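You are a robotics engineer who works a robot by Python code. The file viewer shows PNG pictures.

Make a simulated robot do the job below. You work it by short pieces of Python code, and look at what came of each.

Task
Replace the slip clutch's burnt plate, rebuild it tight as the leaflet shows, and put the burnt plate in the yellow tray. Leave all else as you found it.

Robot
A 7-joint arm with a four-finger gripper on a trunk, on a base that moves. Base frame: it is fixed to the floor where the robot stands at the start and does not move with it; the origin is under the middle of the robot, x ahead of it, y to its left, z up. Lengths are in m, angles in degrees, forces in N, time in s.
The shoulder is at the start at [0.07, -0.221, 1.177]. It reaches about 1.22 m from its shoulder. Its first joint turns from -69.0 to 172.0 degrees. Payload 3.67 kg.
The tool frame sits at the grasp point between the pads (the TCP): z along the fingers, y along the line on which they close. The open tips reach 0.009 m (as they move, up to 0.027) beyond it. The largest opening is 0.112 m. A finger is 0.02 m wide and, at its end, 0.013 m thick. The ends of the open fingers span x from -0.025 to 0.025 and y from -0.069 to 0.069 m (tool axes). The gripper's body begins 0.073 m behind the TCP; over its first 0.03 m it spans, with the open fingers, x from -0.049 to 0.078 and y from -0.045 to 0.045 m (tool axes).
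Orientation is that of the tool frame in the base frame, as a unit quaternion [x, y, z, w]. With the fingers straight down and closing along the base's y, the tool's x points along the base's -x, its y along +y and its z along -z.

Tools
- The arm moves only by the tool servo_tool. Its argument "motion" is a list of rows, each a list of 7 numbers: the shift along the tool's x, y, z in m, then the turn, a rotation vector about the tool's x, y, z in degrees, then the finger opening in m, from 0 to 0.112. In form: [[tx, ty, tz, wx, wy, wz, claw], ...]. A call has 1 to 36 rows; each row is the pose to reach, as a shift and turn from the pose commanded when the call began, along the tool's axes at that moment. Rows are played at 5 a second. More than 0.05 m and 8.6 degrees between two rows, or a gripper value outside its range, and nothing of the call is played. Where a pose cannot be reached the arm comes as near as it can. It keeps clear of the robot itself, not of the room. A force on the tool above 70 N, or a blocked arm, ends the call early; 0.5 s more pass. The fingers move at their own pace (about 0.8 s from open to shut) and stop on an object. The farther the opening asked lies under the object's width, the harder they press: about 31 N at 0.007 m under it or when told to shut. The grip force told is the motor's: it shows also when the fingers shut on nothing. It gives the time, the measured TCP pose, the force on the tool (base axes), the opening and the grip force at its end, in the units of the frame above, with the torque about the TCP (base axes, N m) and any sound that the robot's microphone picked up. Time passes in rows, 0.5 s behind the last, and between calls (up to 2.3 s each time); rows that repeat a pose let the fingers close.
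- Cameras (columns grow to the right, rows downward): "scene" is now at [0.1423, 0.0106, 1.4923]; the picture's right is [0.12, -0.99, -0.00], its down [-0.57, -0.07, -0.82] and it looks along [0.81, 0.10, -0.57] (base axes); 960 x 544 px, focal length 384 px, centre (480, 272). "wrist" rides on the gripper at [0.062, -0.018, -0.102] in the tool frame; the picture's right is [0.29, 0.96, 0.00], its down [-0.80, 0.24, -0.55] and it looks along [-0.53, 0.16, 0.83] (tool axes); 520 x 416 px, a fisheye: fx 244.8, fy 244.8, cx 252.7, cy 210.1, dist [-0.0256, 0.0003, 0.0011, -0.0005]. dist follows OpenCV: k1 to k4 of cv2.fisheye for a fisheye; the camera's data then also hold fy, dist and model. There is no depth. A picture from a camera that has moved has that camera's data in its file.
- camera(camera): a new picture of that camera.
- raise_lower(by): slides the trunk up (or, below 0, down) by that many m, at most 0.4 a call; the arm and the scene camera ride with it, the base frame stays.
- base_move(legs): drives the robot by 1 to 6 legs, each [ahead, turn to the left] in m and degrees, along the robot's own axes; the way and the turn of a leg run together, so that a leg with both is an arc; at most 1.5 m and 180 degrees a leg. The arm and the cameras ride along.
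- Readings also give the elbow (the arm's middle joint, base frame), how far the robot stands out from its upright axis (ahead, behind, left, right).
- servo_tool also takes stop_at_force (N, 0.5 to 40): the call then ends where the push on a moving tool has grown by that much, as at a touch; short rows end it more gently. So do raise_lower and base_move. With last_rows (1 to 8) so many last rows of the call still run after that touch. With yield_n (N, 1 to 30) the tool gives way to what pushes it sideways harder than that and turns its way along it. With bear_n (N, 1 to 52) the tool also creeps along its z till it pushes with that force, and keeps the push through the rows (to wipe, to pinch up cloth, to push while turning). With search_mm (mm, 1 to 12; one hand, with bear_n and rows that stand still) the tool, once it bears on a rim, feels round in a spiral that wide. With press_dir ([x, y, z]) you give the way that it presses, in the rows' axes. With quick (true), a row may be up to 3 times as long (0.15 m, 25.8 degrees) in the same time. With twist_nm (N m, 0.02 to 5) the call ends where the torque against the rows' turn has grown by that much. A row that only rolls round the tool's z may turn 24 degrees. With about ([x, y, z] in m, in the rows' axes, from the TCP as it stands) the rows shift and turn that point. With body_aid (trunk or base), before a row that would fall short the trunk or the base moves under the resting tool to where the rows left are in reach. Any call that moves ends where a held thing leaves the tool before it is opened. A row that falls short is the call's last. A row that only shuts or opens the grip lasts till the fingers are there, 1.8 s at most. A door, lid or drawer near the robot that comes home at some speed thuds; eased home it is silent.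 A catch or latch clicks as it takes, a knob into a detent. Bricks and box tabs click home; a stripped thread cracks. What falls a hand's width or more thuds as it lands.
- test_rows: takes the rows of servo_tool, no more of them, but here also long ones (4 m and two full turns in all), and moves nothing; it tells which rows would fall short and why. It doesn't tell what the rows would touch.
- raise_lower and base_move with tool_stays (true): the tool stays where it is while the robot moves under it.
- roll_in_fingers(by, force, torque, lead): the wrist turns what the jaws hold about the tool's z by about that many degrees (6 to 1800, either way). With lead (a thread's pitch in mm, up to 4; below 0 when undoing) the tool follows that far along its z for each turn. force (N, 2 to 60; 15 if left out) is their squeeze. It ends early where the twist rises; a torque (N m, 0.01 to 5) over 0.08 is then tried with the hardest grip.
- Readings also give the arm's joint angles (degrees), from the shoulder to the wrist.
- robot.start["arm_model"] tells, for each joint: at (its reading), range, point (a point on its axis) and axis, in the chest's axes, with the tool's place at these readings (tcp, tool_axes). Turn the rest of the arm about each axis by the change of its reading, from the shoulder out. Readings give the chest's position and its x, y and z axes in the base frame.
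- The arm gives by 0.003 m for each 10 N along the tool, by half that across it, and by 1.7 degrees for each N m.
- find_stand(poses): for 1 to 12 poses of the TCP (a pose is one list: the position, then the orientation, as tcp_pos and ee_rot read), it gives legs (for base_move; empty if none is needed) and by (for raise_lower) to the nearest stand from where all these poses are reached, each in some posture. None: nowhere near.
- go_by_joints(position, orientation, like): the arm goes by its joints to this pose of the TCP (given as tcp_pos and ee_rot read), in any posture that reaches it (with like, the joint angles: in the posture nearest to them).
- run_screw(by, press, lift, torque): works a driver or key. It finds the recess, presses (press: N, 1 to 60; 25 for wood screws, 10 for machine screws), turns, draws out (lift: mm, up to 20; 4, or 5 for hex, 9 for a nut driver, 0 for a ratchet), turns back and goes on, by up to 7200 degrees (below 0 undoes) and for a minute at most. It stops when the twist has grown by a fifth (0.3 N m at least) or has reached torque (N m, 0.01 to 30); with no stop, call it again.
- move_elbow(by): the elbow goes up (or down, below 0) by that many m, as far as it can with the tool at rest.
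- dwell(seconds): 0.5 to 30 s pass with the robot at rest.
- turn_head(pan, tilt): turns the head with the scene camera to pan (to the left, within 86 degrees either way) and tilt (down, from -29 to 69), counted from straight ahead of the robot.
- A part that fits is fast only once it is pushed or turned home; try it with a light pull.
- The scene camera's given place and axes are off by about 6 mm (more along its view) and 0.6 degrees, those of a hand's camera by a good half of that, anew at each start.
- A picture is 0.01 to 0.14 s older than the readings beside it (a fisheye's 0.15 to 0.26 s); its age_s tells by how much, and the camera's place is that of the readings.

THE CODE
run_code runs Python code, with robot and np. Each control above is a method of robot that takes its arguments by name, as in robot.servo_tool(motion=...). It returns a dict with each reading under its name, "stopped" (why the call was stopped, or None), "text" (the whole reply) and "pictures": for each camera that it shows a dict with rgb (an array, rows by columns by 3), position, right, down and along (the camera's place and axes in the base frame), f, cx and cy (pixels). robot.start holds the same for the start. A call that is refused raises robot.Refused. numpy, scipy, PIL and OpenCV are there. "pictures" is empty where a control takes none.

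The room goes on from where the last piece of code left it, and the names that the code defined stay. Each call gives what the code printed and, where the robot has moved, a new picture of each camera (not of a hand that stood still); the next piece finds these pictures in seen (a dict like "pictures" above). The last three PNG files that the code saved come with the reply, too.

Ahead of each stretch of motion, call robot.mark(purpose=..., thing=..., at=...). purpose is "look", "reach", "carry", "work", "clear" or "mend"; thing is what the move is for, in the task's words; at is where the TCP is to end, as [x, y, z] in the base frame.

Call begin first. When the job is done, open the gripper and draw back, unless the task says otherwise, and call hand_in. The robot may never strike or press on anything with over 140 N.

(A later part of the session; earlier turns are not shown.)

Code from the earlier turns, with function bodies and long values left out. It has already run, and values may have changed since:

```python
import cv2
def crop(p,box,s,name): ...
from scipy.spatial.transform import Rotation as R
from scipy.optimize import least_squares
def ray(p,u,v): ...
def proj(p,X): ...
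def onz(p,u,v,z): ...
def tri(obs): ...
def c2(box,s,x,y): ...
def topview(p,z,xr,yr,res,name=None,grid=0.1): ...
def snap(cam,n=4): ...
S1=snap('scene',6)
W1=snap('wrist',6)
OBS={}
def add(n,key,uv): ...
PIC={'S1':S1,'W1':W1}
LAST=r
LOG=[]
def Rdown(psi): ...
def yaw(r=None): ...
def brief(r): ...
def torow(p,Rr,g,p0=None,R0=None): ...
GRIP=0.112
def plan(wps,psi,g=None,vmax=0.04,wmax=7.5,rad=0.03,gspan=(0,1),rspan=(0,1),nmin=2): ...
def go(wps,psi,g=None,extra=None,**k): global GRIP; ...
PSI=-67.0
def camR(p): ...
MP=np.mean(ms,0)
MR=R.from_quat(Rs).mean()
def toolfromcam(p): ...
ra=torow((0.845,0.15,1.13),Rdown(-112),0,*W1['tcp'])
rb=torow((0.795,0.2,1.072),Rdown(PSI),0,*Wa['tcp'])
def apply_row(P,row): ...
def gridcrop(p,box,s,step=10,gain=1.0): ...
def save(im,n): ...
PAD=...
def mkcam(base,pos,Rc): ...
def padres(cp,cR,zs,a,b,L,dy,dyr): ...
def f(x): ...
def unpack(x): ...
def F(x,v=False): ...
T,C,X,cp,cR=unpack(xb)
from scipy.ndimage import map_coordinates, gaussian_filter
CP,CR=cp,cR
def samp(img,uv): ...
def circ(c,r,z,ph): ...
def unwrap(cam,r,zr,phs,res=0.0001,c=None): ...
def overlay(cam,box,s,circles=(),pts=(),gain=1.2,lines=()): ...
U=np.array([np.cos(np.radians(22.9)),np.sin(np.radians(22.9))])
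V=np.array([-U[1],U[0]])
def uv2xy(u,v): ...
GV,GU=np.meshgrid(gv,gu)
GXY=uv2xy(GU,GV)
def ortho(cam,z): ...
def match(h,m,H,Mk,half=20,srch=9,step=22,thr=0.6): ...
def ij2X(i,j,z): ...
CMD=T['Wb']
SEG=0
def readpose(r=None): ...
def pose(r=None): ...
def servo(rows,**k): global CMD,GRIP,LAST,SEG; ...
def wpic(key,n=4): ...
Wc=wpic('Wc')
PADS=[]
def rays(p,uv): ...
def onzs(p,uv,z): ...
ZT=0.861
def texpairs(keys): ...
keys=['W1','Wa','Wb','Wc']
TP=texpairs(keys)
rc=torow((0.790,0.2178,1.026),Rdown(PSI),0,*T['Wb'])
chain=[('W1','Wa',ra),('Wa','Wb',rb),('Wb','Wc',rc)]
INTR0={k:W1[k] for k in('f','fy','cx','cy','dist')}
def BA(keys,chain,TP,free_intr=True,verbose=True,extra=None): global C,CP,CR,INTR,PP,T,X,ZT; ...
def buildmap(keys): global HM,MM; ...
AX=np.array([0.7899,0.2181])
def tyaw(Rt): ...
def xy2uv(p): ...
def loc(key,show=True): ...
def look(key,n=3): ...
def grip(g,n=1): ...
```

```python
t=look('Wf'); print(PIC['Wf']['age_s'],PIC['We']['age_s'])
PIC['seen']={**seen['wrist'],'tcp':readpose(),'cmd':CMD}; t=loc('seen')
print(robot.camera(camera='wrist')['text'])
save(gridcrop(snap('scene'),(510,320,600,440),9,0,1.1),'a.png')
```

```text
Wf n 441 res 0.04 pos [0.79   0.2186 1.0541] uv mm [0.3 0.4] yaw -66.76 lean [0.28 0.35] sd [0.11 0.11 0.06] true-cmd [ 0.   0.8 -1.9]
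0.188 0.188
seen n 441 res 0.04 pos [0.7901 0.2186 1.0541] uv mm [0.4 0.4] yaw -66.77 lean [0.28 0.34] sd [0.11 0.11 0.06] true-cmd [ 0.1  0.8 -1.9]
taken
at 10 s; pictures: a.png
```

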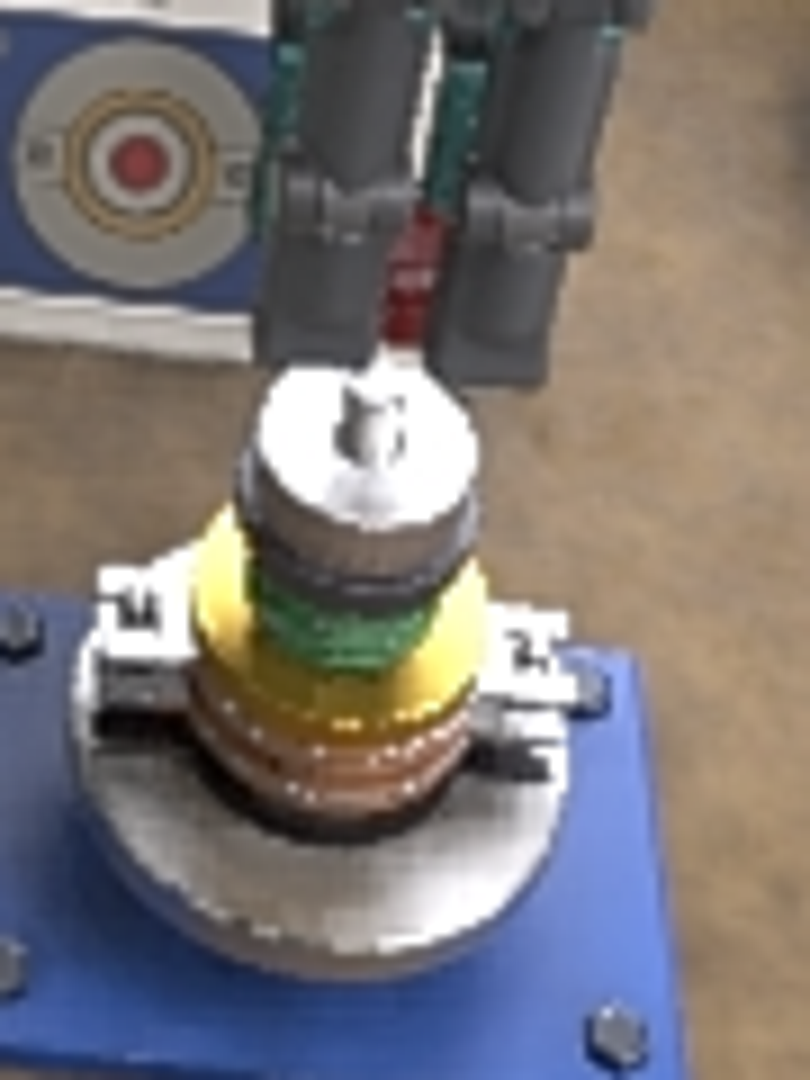

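```python
def P(u,v,z): return np.r_[uv2xy(u,v),z]
SPOT=dict(cap=(0.05,-0.295),nut=(0.05,-0.243),washer=(0.05,-0.188),spring=(0.05,-0.133),gold=(-0.052,-0.29),F3=(-0.052,-0.205),S2=(-0.052,-0.12),F2=(-0.055,0.19),S1=(-0.055,0.275))
def settle():
    global LAST
    LAST=robot.dwell(seconds=0.5); return LAST
def look(key,n=3,wait=True):
    if wait: settle()
    wpic(key,n); return loc(key)
s=SPOT['cap']
robot.mark(purpose="carry",thing="red cap",at=list(P(*s,0.89)))
go([P(0.02,-0.14,1.056),P(*s,0.96),P(*s,0.899)],PSI,rad=0.06)
print(LAST['joint angles'],LAST['trunk travel left (down, up)'])
look('Wg0',wait=False); look('Wg')
save(gridcrop(PIC['Wg'],(170,80,350,260),5,0,1.2),'a.png')
```

```text
t 13.9 pos [0.9526, -0.0313, 0.8996] yaw -66.74 zax [0.09 0.35] F [-0.1, 1.0, 0.0] T [-0.02, 0.02, 0.0] w 0.0198 ff 31.3 stop None
   > joints allow a turn about the tool's z of: [260.0, -130.0]
   cmd [ 0.9508 -0.0342  0.899 ] read-cmd mm [1.8 2.9 0.6]
[141.7, 24.2, 0.8, 116.8, -42.4, -29.0, -66.7] [-0.625, 0.215]
Wg0 n 93 res 0.11 pos [ 0.9517 -0.0297  0.8977] uv mm [  52.6 -291.2] yaw -66.71 lean [0.31 0.32] sd [0.07 0.04 0.09] true-cmd [ 0.9  4.5 -1.3]
Wg n 92 res 0.10 pos [ 0.9524 -0.0287  0.8983] uv mm [  53.6 -290.6] yaw -66.69 lean [0.32 0.3 ] sd [0.07 0.04 0.08] true-cmd [ 1.6  5.5 -0.7]
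at 14 s; pictures: scene, wrist, a.png
```

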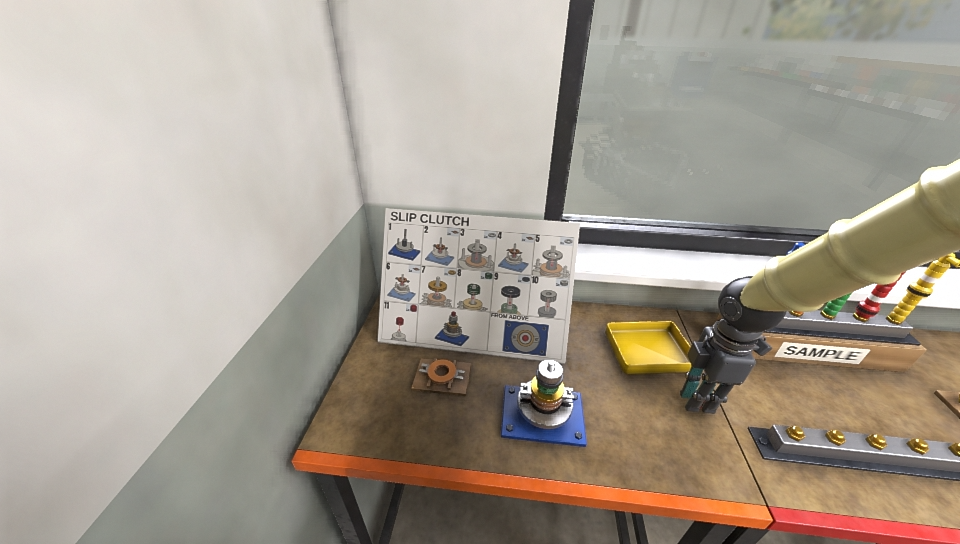

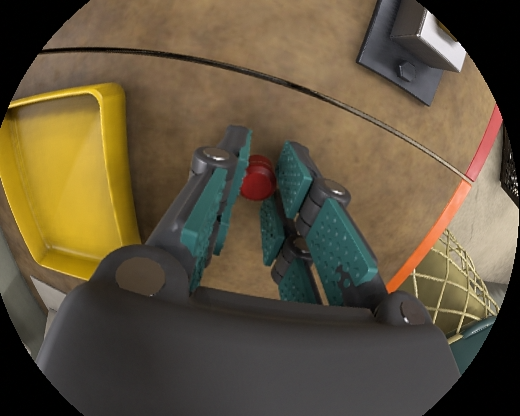

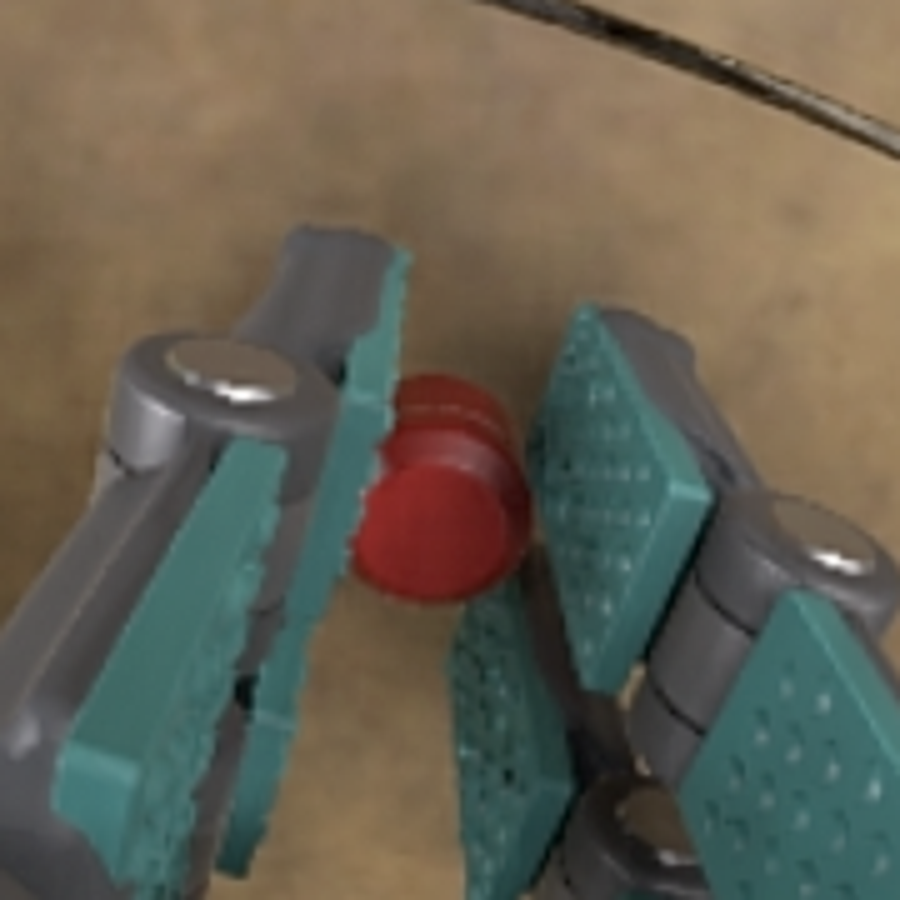

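```python
cmd_before=CMD
r=servo([[0,0,z,0,0,0,0.008] for z in (0.003,0.005,0.006,0.007,0.008,0.009,0.010,0.011,0.012,0.013)],stop_at_force=2.5)
look('Wh'); brief(LAST)
```

```text
t 17.0 pos [0.9526, -0.0329, 0.888] yaw -66.74 zax [0.09 0.35] F [-0.4, 0.0, 1.0] T [-0.01, 0.01, 0.02] w 0.0198 ff 30.9 stop stopped in row 10: the force on the tool changed by as much as was asked; the commanded pose now lies on the row's line, as far along as the tool got
   > joints allow a turn about the tool's z of: [270.0, -130.0]
   > stopped in row 10: the force on the tool changed by as much as was asked; the commanded pose now lies on the row's line, as far along as the tool got
Wh n 72 res 0.11 pos [ 0.9525 -0.0303  0.8868] uv mm [  53.1 -292.1] yaw -66.70 lean [0.3  0.37] sd [0.07 0.04 0.09] true-cmd [-0.1  2.6 -1.2]
t 17.5 pos [0.9526, -0.0329, 0.888] yaw -66.74 zax [0.09 0.35] F [0.0, 0.6, 0.2] T [-0.02, -0.01, -0.01] w 0.0198 ff 30.5 stop None
   > mean force: [0.0, -0.12, 0.91]
at 18 s; pictures: scene, wrist
```

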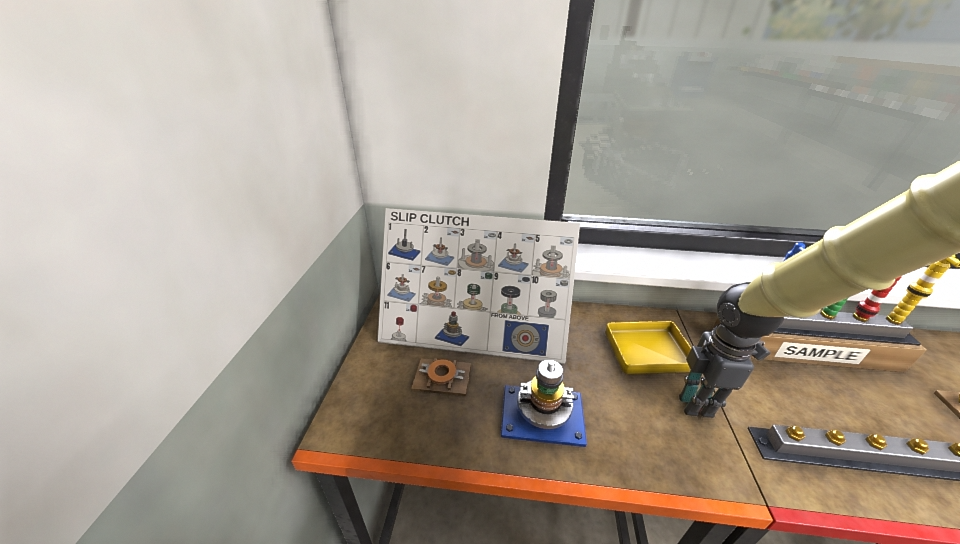

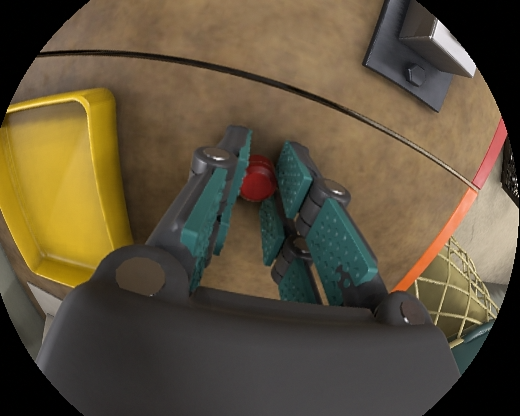

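```python
PARK={'cap':T['Wh']}; 
ROT0=R.from_quat([l['ee_rot'] for l in LOG[2:]]).mean()
CMD=(np.array([0.9525,-0.0322,0.8875]),ROT0); PIC['Wh']['cmd2']=CMD; GRIP=0.008
robot.mark(purpose="clear",thing="red cap",at=list(P(0.05,-0.29,0.95)))
grip(0.036)
robot.mark(purpose="reach",thing="knurled nut",at=list(P(0,0,1.006)))
go([CMD[0]+[0,0,0.08],P(0.015,-0.09,1.07),P(0,0,1.07),P(0,0,1.05)],PSI,0.056,rad=[0.06,0.06,0.025])
look('Wi0'); look('Wi')
save(gridcrop(PIC['Wi'],(170,30,350,230),6,0,1.2),'a.png')
```

```text
t 18.7 pos [0.9527, -0.0327, 0.8882] yaw -66.74 zax [0.09 0.35] F [-0.7, -0.1, -0.5] T [0.0, 0.0, -0.02] w 0.0358 ff 0.1 stop None
   > mean force: [0.18, -0.08, 0.24]
   > joints allow a turn about the tool's z of: [270.0, -130.0]
   cmd [ 0.9525 -0.0322  0.8875] read-cmd mm [ 0.2 -0.5  0.7]
t 21.9 pos [0.7896, 0.2175, 1.0492] yaw -67.00 zax [ 0. -0.] F [0.5, 0.4, -0.8] T [-0.02, -0.04, -0.01] w 0.0556 ff 0.0 stop None
   > joints allow a turn about the tool's z of: [100.0, -160.0]
   cmd [0.7899 0.2181 1.05  ] read-cmd mm [-0.3 -0.6 -0.8]
Wi0 n 500 res 0.03 pos [0.7896 0.2177 1.0483] uv mm [-0.4 -0.3] yaw -66.83 lean [0.  0.1] sd [0.11 0.1  0.05] true-cmd [-0.3 -0.4 -1.7]
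Wi n 502 res 0.04 pos [0.7896 0.2176 1.0484] uv mm [-0.4 -0.3] yaw -66.83 lean [0.01 0.11] sd [0.11 0.1  0.05] true-cmd [-0.3 -0.5 -1.6]
at 23 s; pictures: scene, wrist, a.png
```

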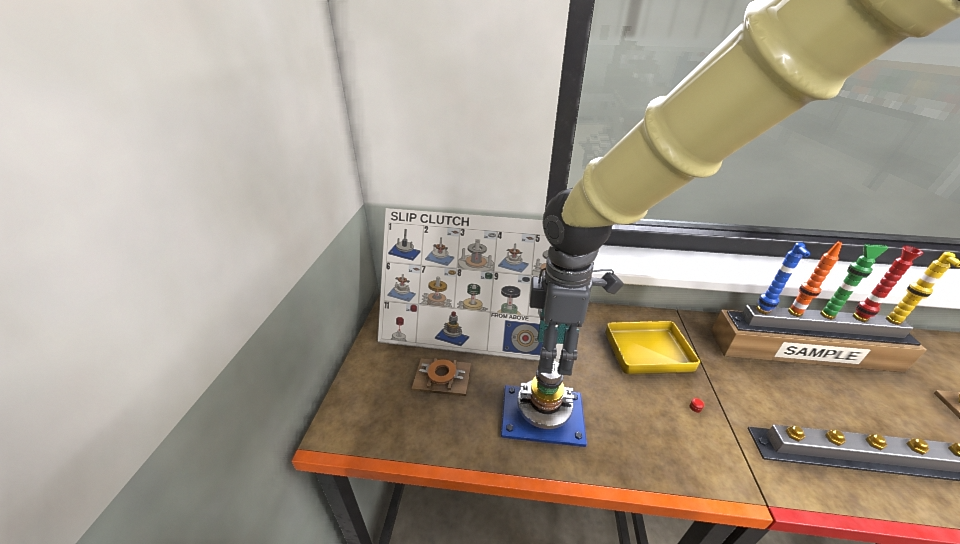

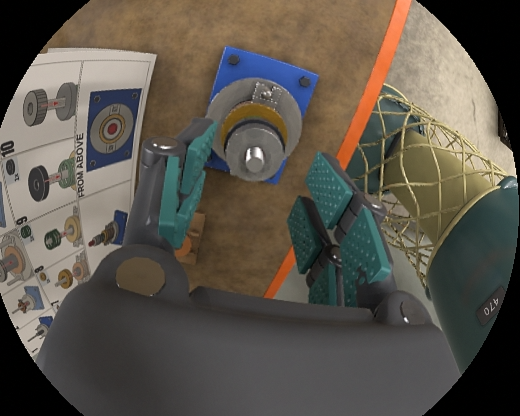

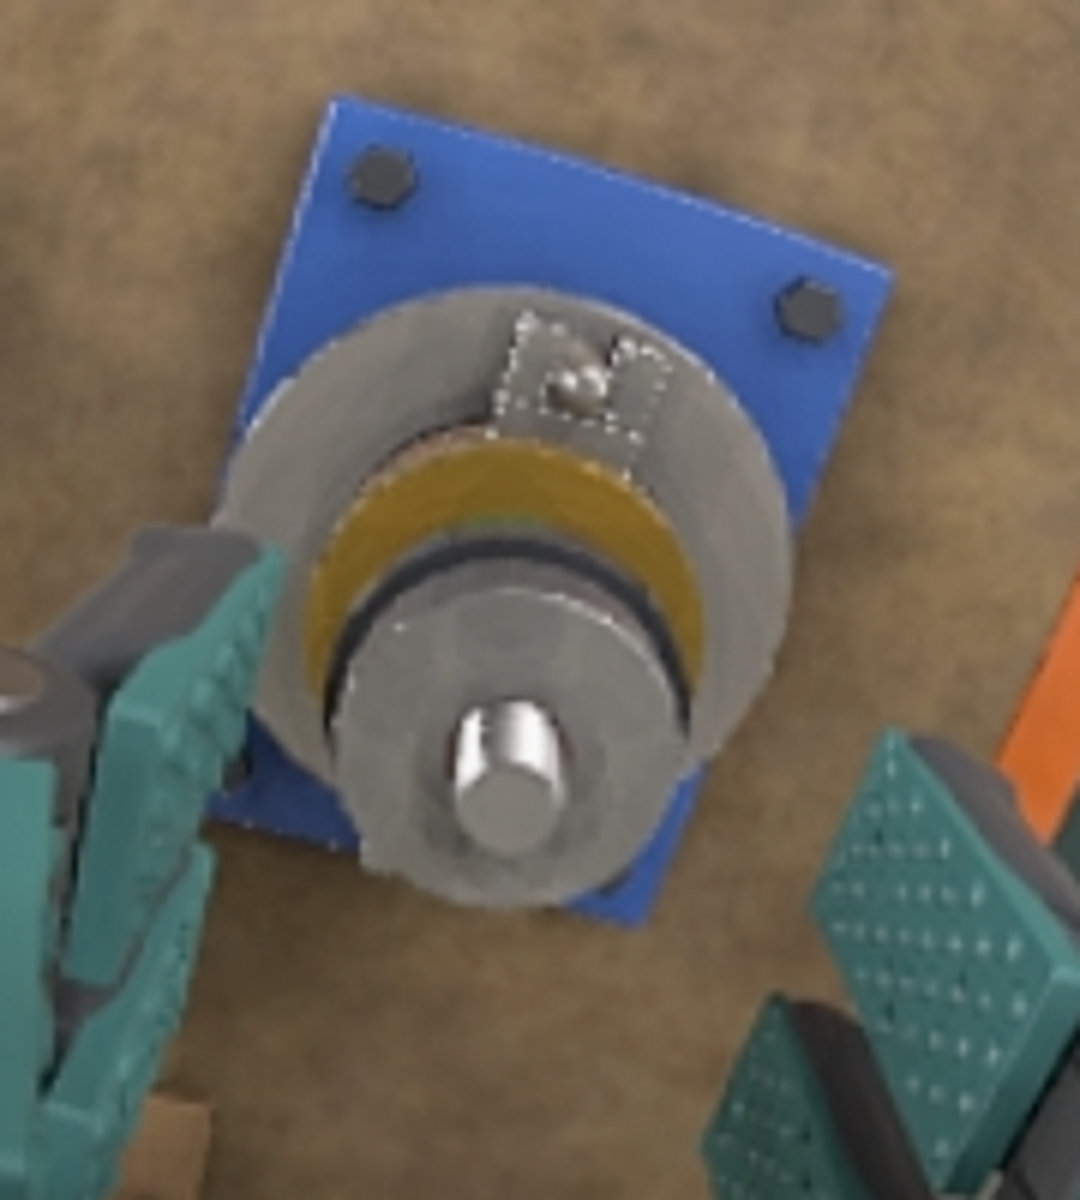

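```python
for n,uv in [('sFR',(808,310)),('sBR',(383,178)),('cFR',(897,271)),('pinR',(578,383)),('cBR',(335,95))]:
    add(n,'Wi',c2((170,30),6,*uv))
def rel(a,b): return torow(b[0],b[1],0,*a)
src=open('/dev/null').read()
import inspect
keys=['W1','Wa','Wb','Wc','Wh','Wi']; TP=texpairs(keys); print([(a,b,len(u)) for a,b,u,v in TP])
chain=[('W1','Wa',ra,0.002),('Wa','Wb',rb,0.002),('Wb','Wc',rc,0.002),('Wc','Wh',rel(PIC['Wc']['cmd'],(cmd_before[0]-[0,0,0.0115],cmd_before[1])),0.0015),('Wh','Wi',rel(PIC['Wh']['cmd2'],PIC['Wi']['cmd']),0.0004)]
def BA(keys,chain,TP,free_intr=True):
    global T,C,X,CP,CR,ZT,INTR,PP
    names=[n for n in OBS if len([k for k in OBS[n] if k in keys+['S1']])>=2]; nP=len(PADS)
    Xi={n:tri([(C[k],*uv) for k,uv in OBS[n].items() if k in keys+['S1']])[0] for n in names}
    parts=dict(m=np.r_[CP-MP,(CR*MR.inv()).as_rotvec()],intr=np.zeros(4),sc=np.zeros(6),zt=[ZT],pad=[0.025,0.0054,0.044,0.0005],pz=[0.009,0.0196,0.0248]+[0.027]*(nP-3),pr=[0.002]*nP,T=np.zeros(6*len(keys)),X=np.concatenate([Xi[n] for n in names]))
    idx={};o=0
    for k,v in parts.items(): idx[k]=slice(o,o+len(v)); o+=len(v)
    x0=np.concatenate([np.array(v,float) for v in parts.values()])
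    def un(x):
        P={k:x[s] for k,s in idx.items()}; i=P['intr']
        intr=dict(f=INTR0['f']*(1+i[0]),fy=INTR0['fy']*(1+i[0]),cx=INTR0['cx']+i[1]*250,cy=INTR0['cy']+i[2]*250,dist=INTR0['dist']+np.array([i[3],0,0,0]))
        cp,cR=MP+P['m'][:3],R.from_rotvec(P['m'][3:])*MR
        T={k:(PIC[k]['tcp'][0]+P['T'][6*j:6*j+3],R.from_rotvec(P['T'][6*j+3:6*j+6])*PIC[k]['tcp'][1]) for j,k in enumerate(keys)}
        C={k:mkcam({**PIC[k],**intr},T[k][0]+T[k][1].apply(cp),T[k][1]*cR) for k in keys}
        C['S1']=mkcam(S1,S1['position']+P['sc'][:3],R.from_rotvec(P['sc'][3:])*camR(S1))
        return P,intr,cp,cR,T,C,{n:P['X'][3*j:3*j+3] for j,n in enumerate(names)}
    def F(x,v=False):
        P,intr,cp,cR,T,C,X=un(x); G={}
        a,b,L,dy=P['pad']; cam=mkcam({**W1,**intr},cp,cR); o=[]
        for (w,pts),z,dr in zip(PADS,P['pz'],P['pr']):
            q=np.array(pts); xs=np.array([a,b,-b,-a])[q[:,1].astype(int)]
            o.append((proj(cam,np.c_[xs,q[:,0]*(w/2+dy+q[:,2]*dr),z-q[:,2]*L])-q[:,3:]).ravel())
        G['pads']=np.concatenate(o)/0.6
        G['prior']=np.r_[P['m'][:3]/0.003,P['m'][3:]/0.007,(P['pz'][0]-0.009)/0.0005,(P['pz'][3]-0.027)/0.0005,(a-0.025)/0.0005,dy/0.001,P['sc'][:3]/0.005,P['sc'][3:]/0.01,P['intr']/(0.01 if free_intr else 1e-6)]
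        o=[]
        for k in keys:
            sg=0.0016 if k in('W1','Wa','Wb','Wc') else 0.0009
            for t in (PIC[k]['tcp'],toolfromcam(PIC[k])): o+=[(T[k][0]-t[0])/sg,(T[k][1]*t[1].inv()).as_rotvec()/0.0025]
        G['read']=np.concatenate(o); o=[]
        for a_,b_,row,sg in chain:
            e=apply_row(T[a_],row); o+=[(T[b_][0]-e[0])/sg,(T[b_][1]*e[1].inv()).as_rotvec()/(sg*2.5)]
            if v: print(a_,b_,np.round((T[b_][0]-e[0])*1000,2),np.round(np.degrees((T[b_][1]*e[1].inv()).as_rotvec()),2))
        G['chain']=np.concatenate(o); o=[]
        for n in names:
            for k,uv in OBS[n].items():
                if k in C: o.append((proj(C[k],X[n])[0]-uv)/(0.3 if n[0]=='s' else 0.6))
        G['pts']=np.concatenate(o); G['flat']=np.diff([X[n][2] for n in('sFR','sFL','sBL','sBR')])/0.0002
        o=[]
        for a_,b_,ua,ub in TP:
            if C[a_]['position'][2]<C[b_]['position'][2]: a_,b_,ua,ub=b_,a_,ub,ua
            o.append((proj(C[a_],onzs(C[b_],ub,P['zt'][0]))-ua).ravel()/0.2)
        G['tex']=np.concatenate(o)
        if v: print({k:round(float(np.sqrt(np.mean(g**2))),2) for k,g in G.items()})
        return np.concatenate(list(G.values()))
    s=least_squares(F,x0,x_scale=0.001,loss='soft_l1',f_scale=2,max_nfev=30)
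    F(s.x,True); PP,INTR,CP,CR,T2,C2,X=un(s.x); C.update(C2); T.update(T2); ZT=PP['zt'][0]
    sd=np.sqrt(np.diag(np.linalg.inv(s.jac.T@s.jac)))
    for k in('m','intr','sc','zt','pad','pz','pr'): print(k,np.round(PP[k]*1000,2),'+-',np.round(sd[idx[k]]*1000,2))
    for n in names: print(n,X[n],end='; ')
    print()
    for k in keys: print(k,T[k][0],'%.2f'%tyaw(T[k][1]),np.round(np.degrees(T[k][1].as_matrix()[:2,2]),2))
    print('axis',np.mean([X[n] for n in('sFR','sFL','sBL','sBR')],0))
BA(keys,chain,TP,False);BA(keys,chain,TP,True)
```

```text
[('W1', 'Wa', 132), ('W1', 'Wb', 116), ('W1', 'Wc', 73), ('W1', 'Wh', 12), ('W1', 'Wi', 86), ('Wa', 'Wb', 52), ('Wa', 'Wc', 41), ('Wa', 'Wh', 3), ('Wa', 'Wi', 43), ('Wb', 'Wc', 74), ('Wb', 'Wi', 94), ('Wc', 'Wi', 78)]
W1 Wa [-0.02  1.72 -2.93] [-0.46 -0.01  0.28]
Wa Wb [ 0.64 -0.75  0.54] [ 0.14  0.18 -0.37]
Wb Wc [0.73 1.09 2.32] [ 0.15 -0.14  0.29]
Wc Wh [ 0.12 -0.12 -2.07] [0.1  0.07 0.03]
Wh Wi [-0.26 -0.33 -0.76] [ 0.04 -0.    0.14]
{'pads': 0.99, 'prior': 0.52, 'read': 0.9, 'chain': 0.92, 'pts': 0.56, 'flat': 0.25, 'tex': 0.38}
m [-3.61 -0.21  2.81 -2.22 -4.06  5.58] +- [0.32 0.18 0.71 0.94 0.9  1.02]
intr [ 0.  0.  0. -0.] +- [0. 0. 0. 0.]
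sc [-3.44 -2.8   1.15 -3.39 -5.87 -4.57] +- [3.56 3.24 3.19 3.64 5.09 3.93]
zt [858.49] +- [0.87]
pad [24.77  5.42 44.31  0.51] +- [0.15 0.09 0.3  0.22]
pz [ 8.9  19.48 24.59 27.04] +- [0.38 0.42 0.41 0.38]
pr [2.14 1.92 1.49 1.64] +- [0.24 0.2  0.16 0.19]
sFR [0.7763 0.1463 0.8716]; sFL [0.7292 0.2578 0.8716]; sBL [0.8049 0.2901 0.8715]; sBR [0.8516 0.1777 0.8714]; cap [0.7901 0.2177 1.014 ]; spare [0.7713 0.4328 0.8813]; cFR [0.7689 0.1285 0.8668]; bdFR [0.7568 0.3663 0.8668]; bdFL [0.7149 0.4669 0.8667]; bdBR [0.828  0.3969 0.8677]; pinR [0.8053 0.1829 0.9346]; cBR [0.8692 0.1706 0.8666]; 
W1 [0.9578 0.0346 1.2134] -157.31 [0.13 0.18]
Wa [0.8415 0.1498 1.13  ] -111.76 [ 0.25 -0.26]
Wb [0.7939 0.2004 1.0721] -67.36 [-0.06  0.07]
Wc [0.7903 0.2186 1.028 ] -66.80 [0.29 0.15]
Wh [ 0.9527 -0.0325  0.8876] -66.77 [0.22 0.26]
Wi [0.7895 0.2175 1.0488] -66.85 [ 0.1  -0.01]
axis [0.7905 0.218  0.8715]
W1 Wa [ 0.25  1.41 -2.97] [-0.36 -0.12  0.22]
Wa Wb [ 0.84 -0.5   0.33] [ 0.23  0.2  -0.39]
Wb Wc [0.43 1.12 2.08] [ 0.17 -0.16  0.28]
Wc Wh [ 0.58  0.24 -2.26] [0.13 0.03 0.14]
Wh Wi [-0.03 -0.34 -0.46] [0.02 0.04 0.02]
{'pads': 0.96, 'prior': 0.55, 'read': 0.79, 'chain': 0.76, 'pts': 0.57, 'flat': 0.26, 'tex': 0.32}
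m [-3.12 -0.7   2.15 -8.88 -1.53  1.12] +- [0.35 0.19 0.73 1.4  1.33 1.13]
intr [ 5.94  5.46 -1.47 -2.99] +- [1.33 0.96 1.8  0.76]
sc [-3.59 -3.03  1.47 -3.45 -4.81 -3.53] +- [3.58 3.26 3.2  3.67 5.1  3.94]
zt [857.9] +- [0.89]
pad [24.83  5.43 44.34  0.57] +- [0.15 0.09 0.3  0.22]
pz [ 8.86 19.49 24.63 27.1 ] +- [0.38 0.42 0.42 0.39]
pr [2.34 2.01 1.56 1.66] +- [0.25 0.21 0.16 0.18]
sFR [0.7756 0.1465 0.8713]; sFL [0.7283 0.258  0.8713]; sBL [0.8039 0.2903 0.8712]; sBR [0.8508 0.178  0.8712]; cap [0.7897 0.2178 1.0135]; spare [0.7704 0.4331 0.8809]; cFR [0.7681 0.1287 0.8665]; bdFR [0.7557 0.3665 0.8666]; bdFL [0.7139 0.4672 0.8664]; bdBR [0.827  0.3972 0.8673]; pinR [0.8048 0.1829 0.9343]; cBR [0.8684 0.1709 0.8662]; 
W1 [0.958  0.0348 1.2138] -157.26 [-0.06  0.03]
Wa [0.8416 0.1494 1.1304] -111.78 [ 0.17 -0.31]
Wb [0.7941 0.2002 1.0724] -67.40 [-0.16  0.11]
Wc [0.7901 0.2185 1.0281] -66.84 [0.21 0.21]
Wh [ 0.9527 -0.0323  0.887 ] -66.69 [0.18 0.34]
Wi [0.7895 0.2174 1.049 ] -66.89 [0.02 0.05]
axis [0.7897 0.2182 0.8712]
at 23 s; pictures: none, as the robot has not moved
```

```python
AX=np.array([0.7897,0.2181]); GXY=uv2xy(GU,GV)
buildmap(keys)
def edgepts(cam,c,r,z,ph,srch=2.0,thr=0.012):
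    img=gaussian_filter(np.sqrt(cam['rgb'].astype(float)/255),(0.5,0.5,0))
    q=proj(cam,circ(c,r,z,ph)); tq=proj(cam,circ(c,r,z,ph+0.01))-q; tq/=np.linalg.norm(tq,axis=1)[:,None]; nq=np.c_[tq[:,1],-tq[:,0]]
    ds=np.arange(-srch,srch+0.01,0.1); g=0
    for o in(-0.8,0,0.8):
        pp=q[:,None]+nq[:,None]*ds[None,:,None]+tq[:,None]*o
        g=g+samp(img,pp+0.6*nq[:,None])-samp(img,pp-0.6*nq[:,None])
    g=np.linalg.norm(g,axis=-1)/3; k=g.argmax(1); ok=(k>0)&(k<len(ds)-1)&(g.max(1)>thr)
    return (q+nq*ds[k][:,None])[ok],nq[ok],ph[ok]
def fitcirc(views,r,z,c=None,free='rz',srch=2.0,show=True,thr=0.012):
    c=AX if c is None else c; v=np.array([c[0],c[1],r,z],float); ii=[dict(x=0,y=1,r=2,z=3)[a] for a in free]
    for it in range(3):
        E=[(cam,*edgepts(cam,v[:2],v[2],v[3],np.radians(PSI+np.concatenate([np.arange(a,b,3.) for a,b in arcs])),srch if it==0 else 1.3,thr)) for cam,arcs in views]
        def f(x):
            w=v.copy(); w[ii]=x
            return np.concatenate([((proj(cam,circ(w[:2],w[2],w[3],ph))-q)*n).sum(1) for cam,q,n,ph in E])
        s=least_squares(f,v[ii],x_scale=0.001,loss='cauchy',f_scale=0.3); v[ii]=s.x
    if show: print('uv mm',np.round(xy2uv(v[:2])*1000,2),'r %.2f z %.4f'%(v[2]*1000,v[3]),'n',len(s.fun),'med %.2f'%np.median(abs(s.fun)))
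    return v
for k in('Wd','Wg'): loc(k)
ci=C['Wi']
print('fly');fitcirc([(ci,[(-60,100)]),(C['Wb'],[(-100,70)]),(C['Wa'],[(-120,120)])],0.050,0.903);
print('nut top');fitcirc([(ci,[(-180,180)]),(C['Wa'],[(-120,120)]),(C['W1'],[(-120,120)])],0.0205,0.990);
print('shaft top');fitcirc([(ci,[(-180,180)])],0.0048,1.006)
o,d=ray(ci,*c2((170,30),6,505,808)); 
for z in(1.002,1.006,1.01): print(z,xy2uv(o+d*(z-o[2])/d[2])*1000)
save(overlay(ci,(200,60,320,200),9,[(0.05,0.903),(0.0205,0.990),(0.0205,0.976),(0.0225,0.976),(0.006,0.99),(0.005,1.005),(0.028,0.944)]),'a.png')
save(overlay(C['S1'],(505,350,590,440),12,[(0.05,0.903),(0.0205,0.990),(0.0205,0.976),(0.0225,0.967),(0.028,0.944),(0.028,0.903)]),'b.png')
```

```text
Wd n 392 res 0.03 pos [0.7891 0.2185 1.0264] uv mm [-0.4  0.6] yaw -66.84 lean [0.16 0.21] sd [0.1  0.09 0.05] true-cmd [-0.9  0.7  0.4]
Wg n 116 res 0.06 pos [ 0.9526 -0.0307  0.8985] uv mm [  53.2 -292.6] yaw -66.74 lean [0.16 0.29] sd [0.06 0.04 0.07] true-cmd [ 1.9  3.5 -0.5]
fly
uv mm [0. 0.] r 50.20 z 0.9021 n 190 med 0.19
nut top
uv mm [0. 0.] r 20.36 z 0.9899 n 252 med 0.29
shaft top
uv mm [0. 0.] r 5.32 z 1.0058 n 109 med 0.20
1.002 [-0.2283  1.6032]
1.006 [ 0.2948 -0.0379]
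1.01 [ 0.818  -1.6789]
at 23 s; pictures: a.png, b.png
```

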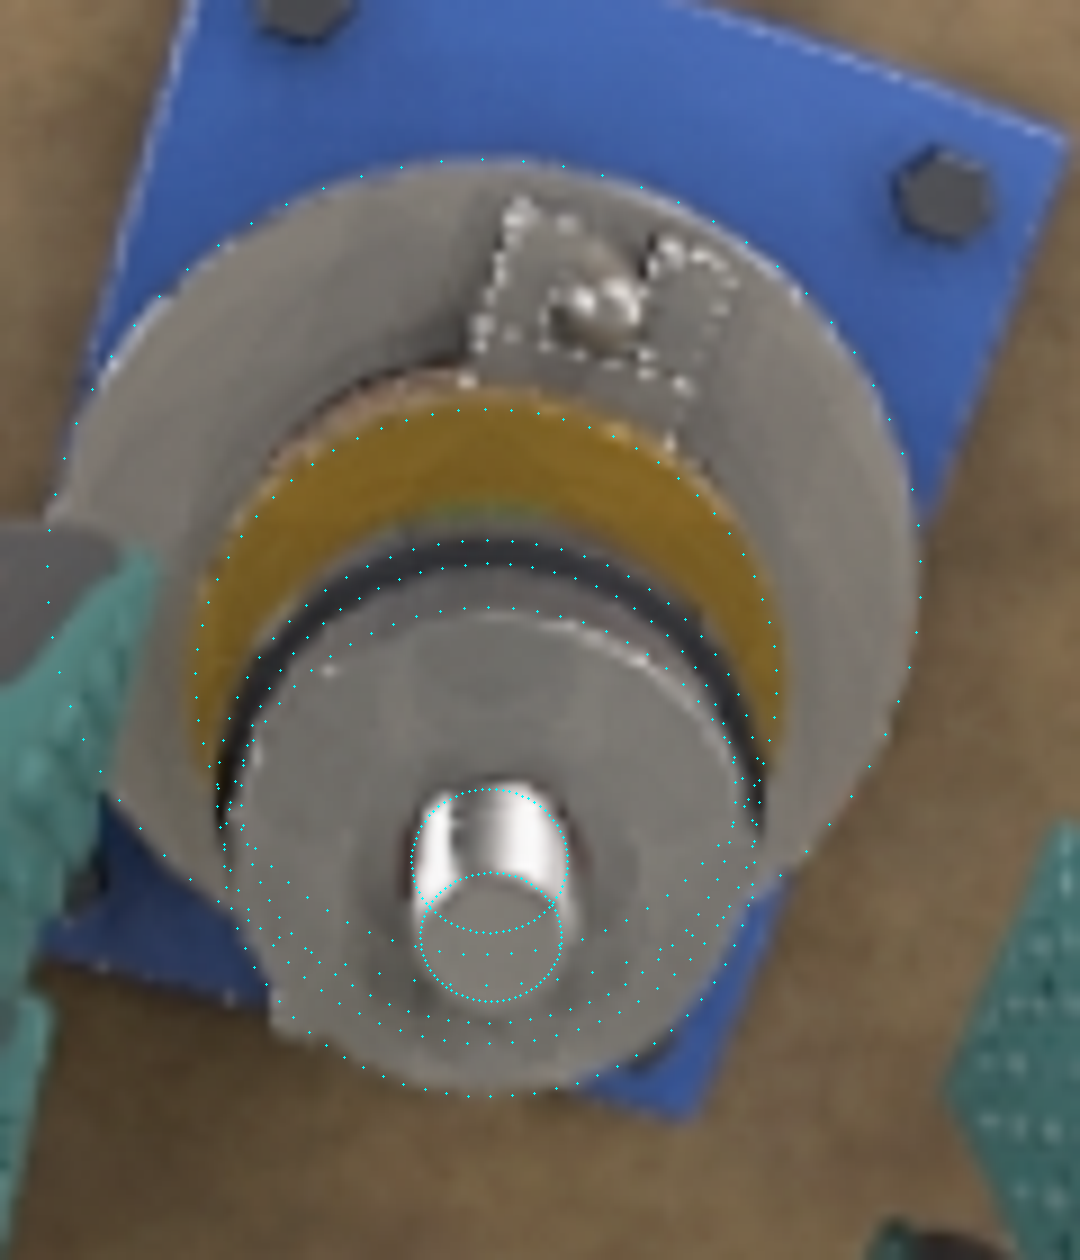

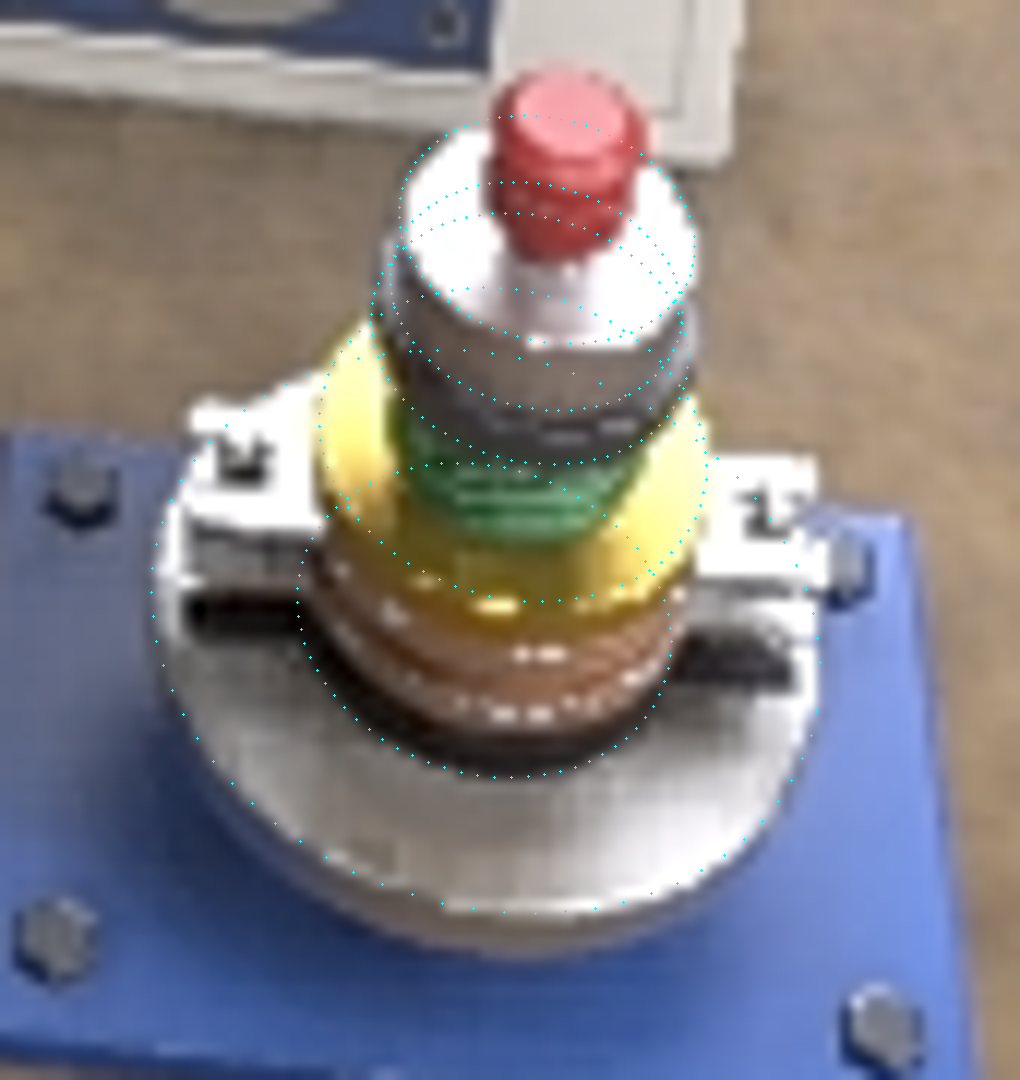

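```python
CMD=(T['Wi'][0].copy(),CMD[1])
go([P(0,0,1.0068)],PSI,0.050,vmax=0.02)
look('Wj')
robot.mark(purpose="work",thing="knurled nut",at=list(P(0,0,1.009)))
def roll(**k):
    global LAST,CMD,GRIP
    r=robot.roll_in_fingers(**k); LAST=r; brief(r); print({a:b for a,b in r.items() if a not in LOG[0] and a!='pictures'}); CMD=readpose(r); GRIP=r['grip_width']; return r
r=roll(by=-360,force=40,torque=2.0,lead=-2.0)
look('Wk')
save(gridcrop(PIC['Wj'],(170,30,350,230),5,0,1.2),'a.png');save(gridcrop(PIC['Wk'],(170,30,350,230),5,0,1.2),'b.png')
```

```text
t 23.9 pos [0.7904, 0.2212, 1.0059] yaw -67.32 zax [-0.16 -0.03] F [-0.3, 0.6, 0.4] T [0.0, 0.0, 0.01] w 0.0496 ff 0.1 stop None
   > joints allow a turn about the tool's z of: [90.0, -160.0]
   cmd [0.7897 0.2181 1.0068] read-cmd mm [ 0.7  3.1 -0.9]
Wj n 374 res 0.03 pos [0.7899 0.2198 1.0075] uv mm [0.9 1.5] yaw -67.37 lean [-0.02  0.05] sd [0.09 0.08 0.04] true-cmd [0.2 1.7 0.7]
t 57.3 pos [0.7901, 0.2179, 1.0096] yaw -66.74 zax [-0.73 -0.89] F [0.1, 0.4, 0.4] T [0.03, 0.0, -0.02] w 0.0567 ff 0.1 stop None
   > mean force: [-0.18, 0.07, 0.07]
   > fingers rolled: -360.0
   > strokes: 4
{'mean force': [-0.18, 0.07, 0.07], 'fingers rolled': -360.0, 'strokes': 4}
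Wk n 386 res 0.04 pos [0.7899 0.218  1.0092] uv mm [ 0.2 -0.2] yaw -66.78 lean [-0.63 -0.8 ] sd [0.09 0.08 0.04] true-cmd [-0.2  0.1 -0.4]
at 58 s; pictures: scene, wrist, a.png, b.png
```

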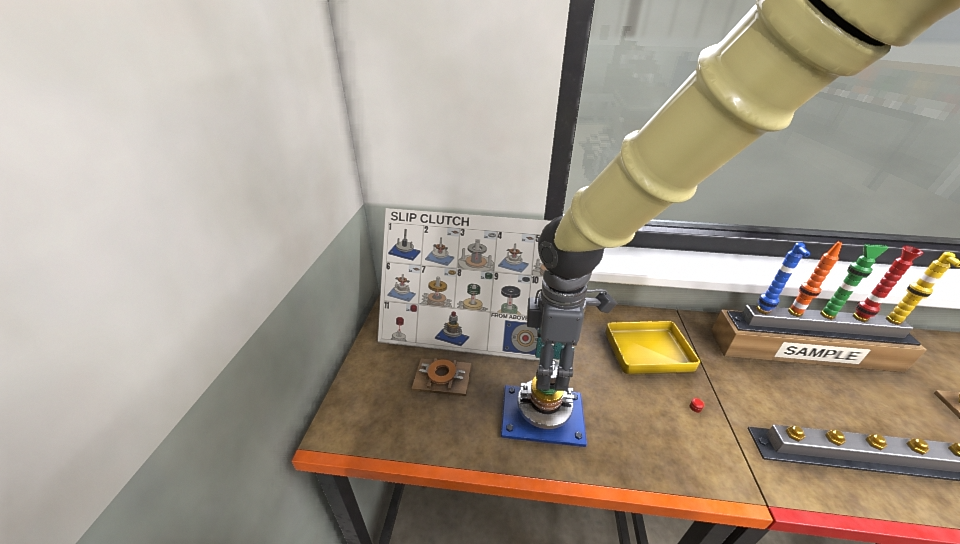

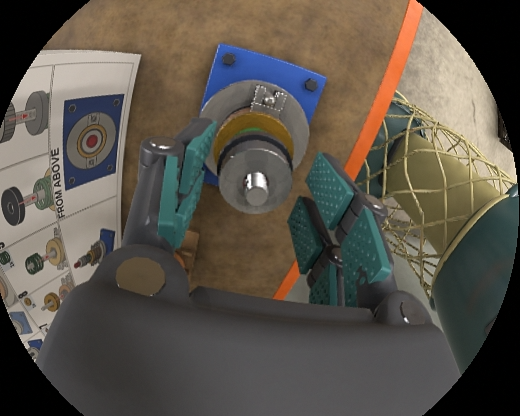

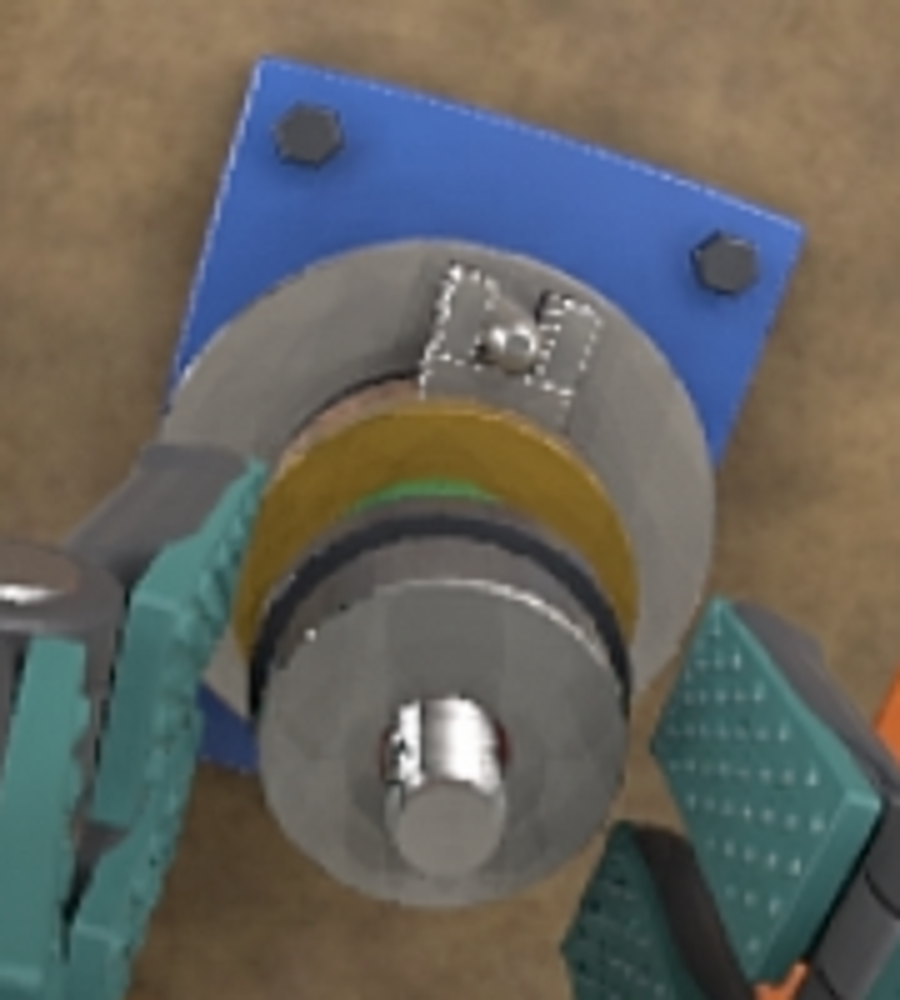

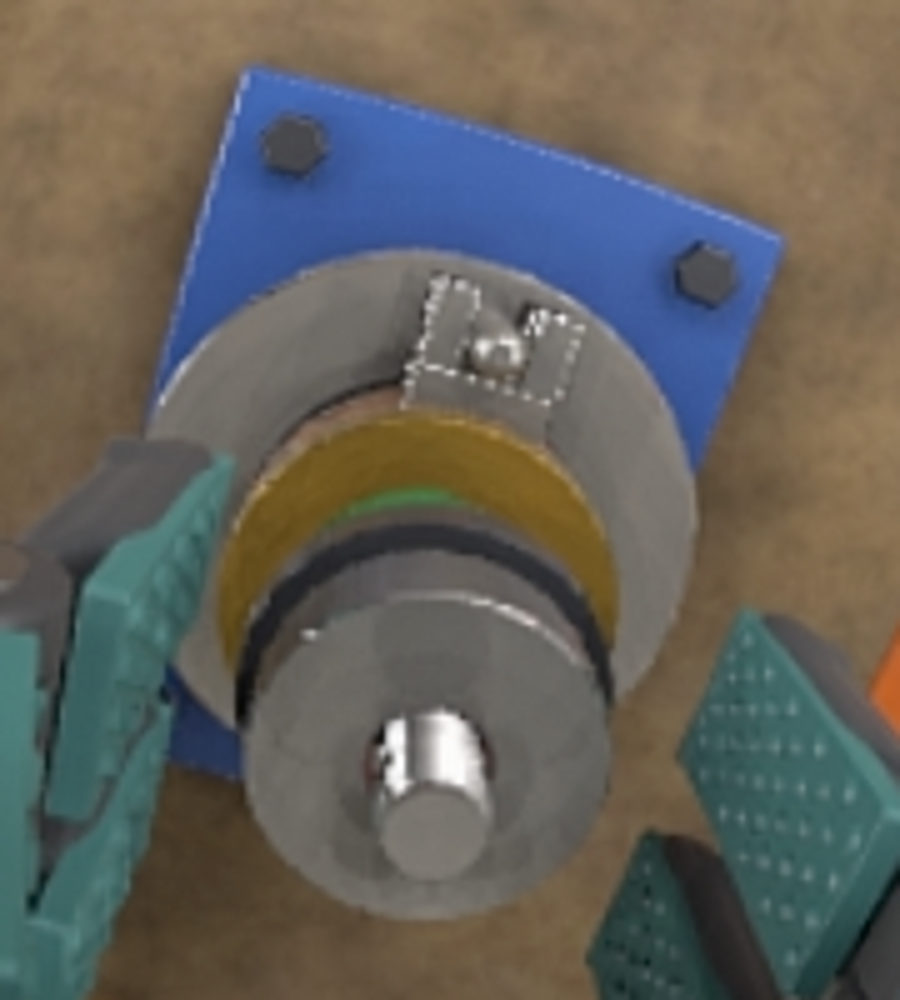

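```python
for k in('Wj','Wk'):
    print(k)
    fitcirc([(C[k],[(-60,100)])],0.0502,0.9021,free='xy')
    fitcirc([(C[k],[(-180,180)])],0.0203,0.990+(0.002 if k=='Wk' else 0),free='xyz')
    fitcirc([(C[k],[(100,260)])],0.020,0.990+(0.002 if k=='Wk' else 0),free='z')
    fitcirc([(C[k],[(-70,70)])],0.020,0.976+(0.002 if k=='Wk' else 0),free='z')
    fitcirc([(C[k],[(-70,70)])],0.0225,0.976,free='rz')
    fitcirc([(C[k],[(-180,180)])],0.0053,1.006,free='xy')
def tv(k,z,half=0.035,res=0.0001,c=(0,0),gain=1.2):
    cam=C[k] if isinstance(k,str) else k
    a=np.arange(half,-half,-res); VV,UU=np.meshgrid(a+c[1],a+c[0])
    uv=proj(cam,np.c_[uv2xy(UU,VV).reshape(-1,2),np.full(UU.size,z)]).astype(np.float32).reshape(*UU.shape,2)
    im=cv2.remap(cam['rgb'],uv[...,0],uv[...,1],cv2.INTER_CUBIC); im=np.clip(255*(im/255.)**(1/gain),0,255).astype(np.uint8)
    n=len(a)//2; cv2.drawMarker(im,(n,n),(255,0,255),0,14,1)
    for t in np.arange(-0.05,0.051,0.01):
        q=int(round(n+t/res)); cv2.line(im,(q,0),(q,8),(0,255,255),1); cv2.line(im,(0,q),(8,q),(0,255,255),1)
    return im
save(np.hstack([tv('Wj',0.99),tv('Wk',0.99)]),'a.png')
```

```text
Wj
uv mm [0.07 0.27] r 50.20 z 0.9021 n 50 med 0.11
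uv mm [-0.37  0.31] r 20.30 z 0.9892 n 109 med 0.29
uv mm [0. 0.] r 20.00 z 0.9902 n 53 med 0.20
uv mm [0. 0.] r 20.00 z 0.9753 n 44 med 0.21
uv mm [0. 0.] r 22.73 z 0.9761 n 47 med 0.20
uv mm [-0.1  -0.13] r 5.30 z 1.0060 n 103 med 0.20
Wk
uv mm [0.12 0.17] r 50.20 z 0.9021 n 50 med 0.19
uv mm [0.02 0.1 ] r 20.30 z 0.9915 n 108 med 0.22
uv mm [0. 0.] r 20.00 z 0.9921 n 54 med 0.11
uv mm [0. 0.] r 20.00 z 0.9771 n 43 med 0.11
uv mm [0. 0.] r 22.80 z 0.9763 n 46 med 0.21
uv mm [-0.05 -0.08] r 5.30 z 1.0060 n 101 med 0.21
at 58 s; pictures: a.png
```

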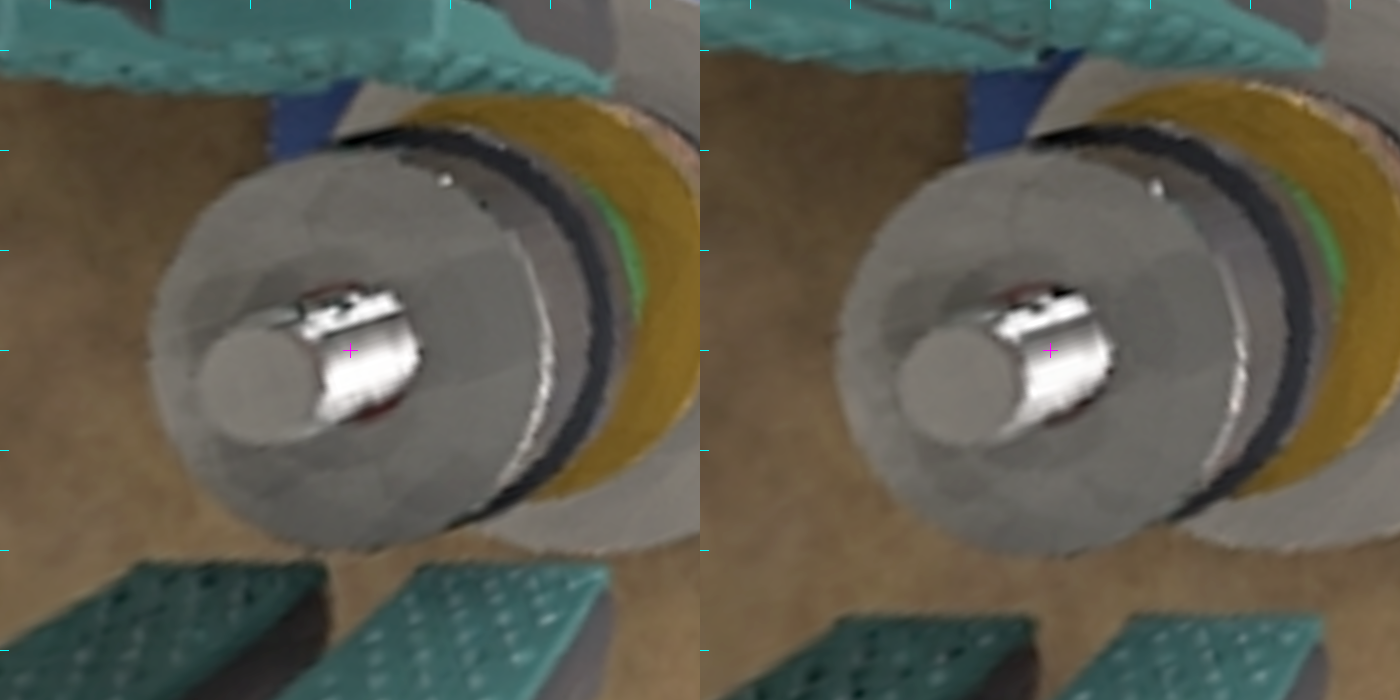

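```python
CMD=T['Wk']; GRIP=0.0567
robot.mark(purpose="work",thing="knurled nut",at=list(P(0,0,1.016)))
go([P(0,0,1.0088)],PSI,0.048,nmin=1)
r=roll(by=-1440,force=20,lead=-2.0)
look('Wl')
save(gridcrop(PIC['Wl'],(170,30,350,230),5,0,1.2),'b.png')
```

```text
t 58.5 pos [0.7895, 0.218, 1.0105] yaw -66.84 zax [ 0.29 -0.19] F [0.2, -1.0, -0.3] T [-0.02, 0.0, 0.0] w 0.0477 ff 0.1 stop None
   > joints allow a turn about the tool's z of: [90.0, -160.0]
   cmd [0.7897 0.2181 1.0088] read-cmd mm [-0.2 -0.1  1.7]
t 129.8 pos [0.7899, 0.2173, 1.0165] yaw 74.15 zax [0.55 0.99] F [-0.2, 0.9, -0.2] T [0.03, 0.02, 0.0] w 0.0555 ff 0.1 stop None
   > mean force: [-0.16, 0.16, 0.1]
   > fingers rolled: -1040.0
   > strokes: 7
{'mean force': [-0.16, 0.16, 0.1], 'fingers rolled': -1040.0, 'strokes': 7}
Wl n 454 res 0.10 pos [0.7903 0.2189 1.0158] uv mm [0.9 0.5] yaw 74.10 lean [0.57 1.1 ] sd [0.07 0.07 0.05] true-cmd [ 0.4  1.6 -0.7]
at 130 s; pictures: scene, wrist, b.png
```

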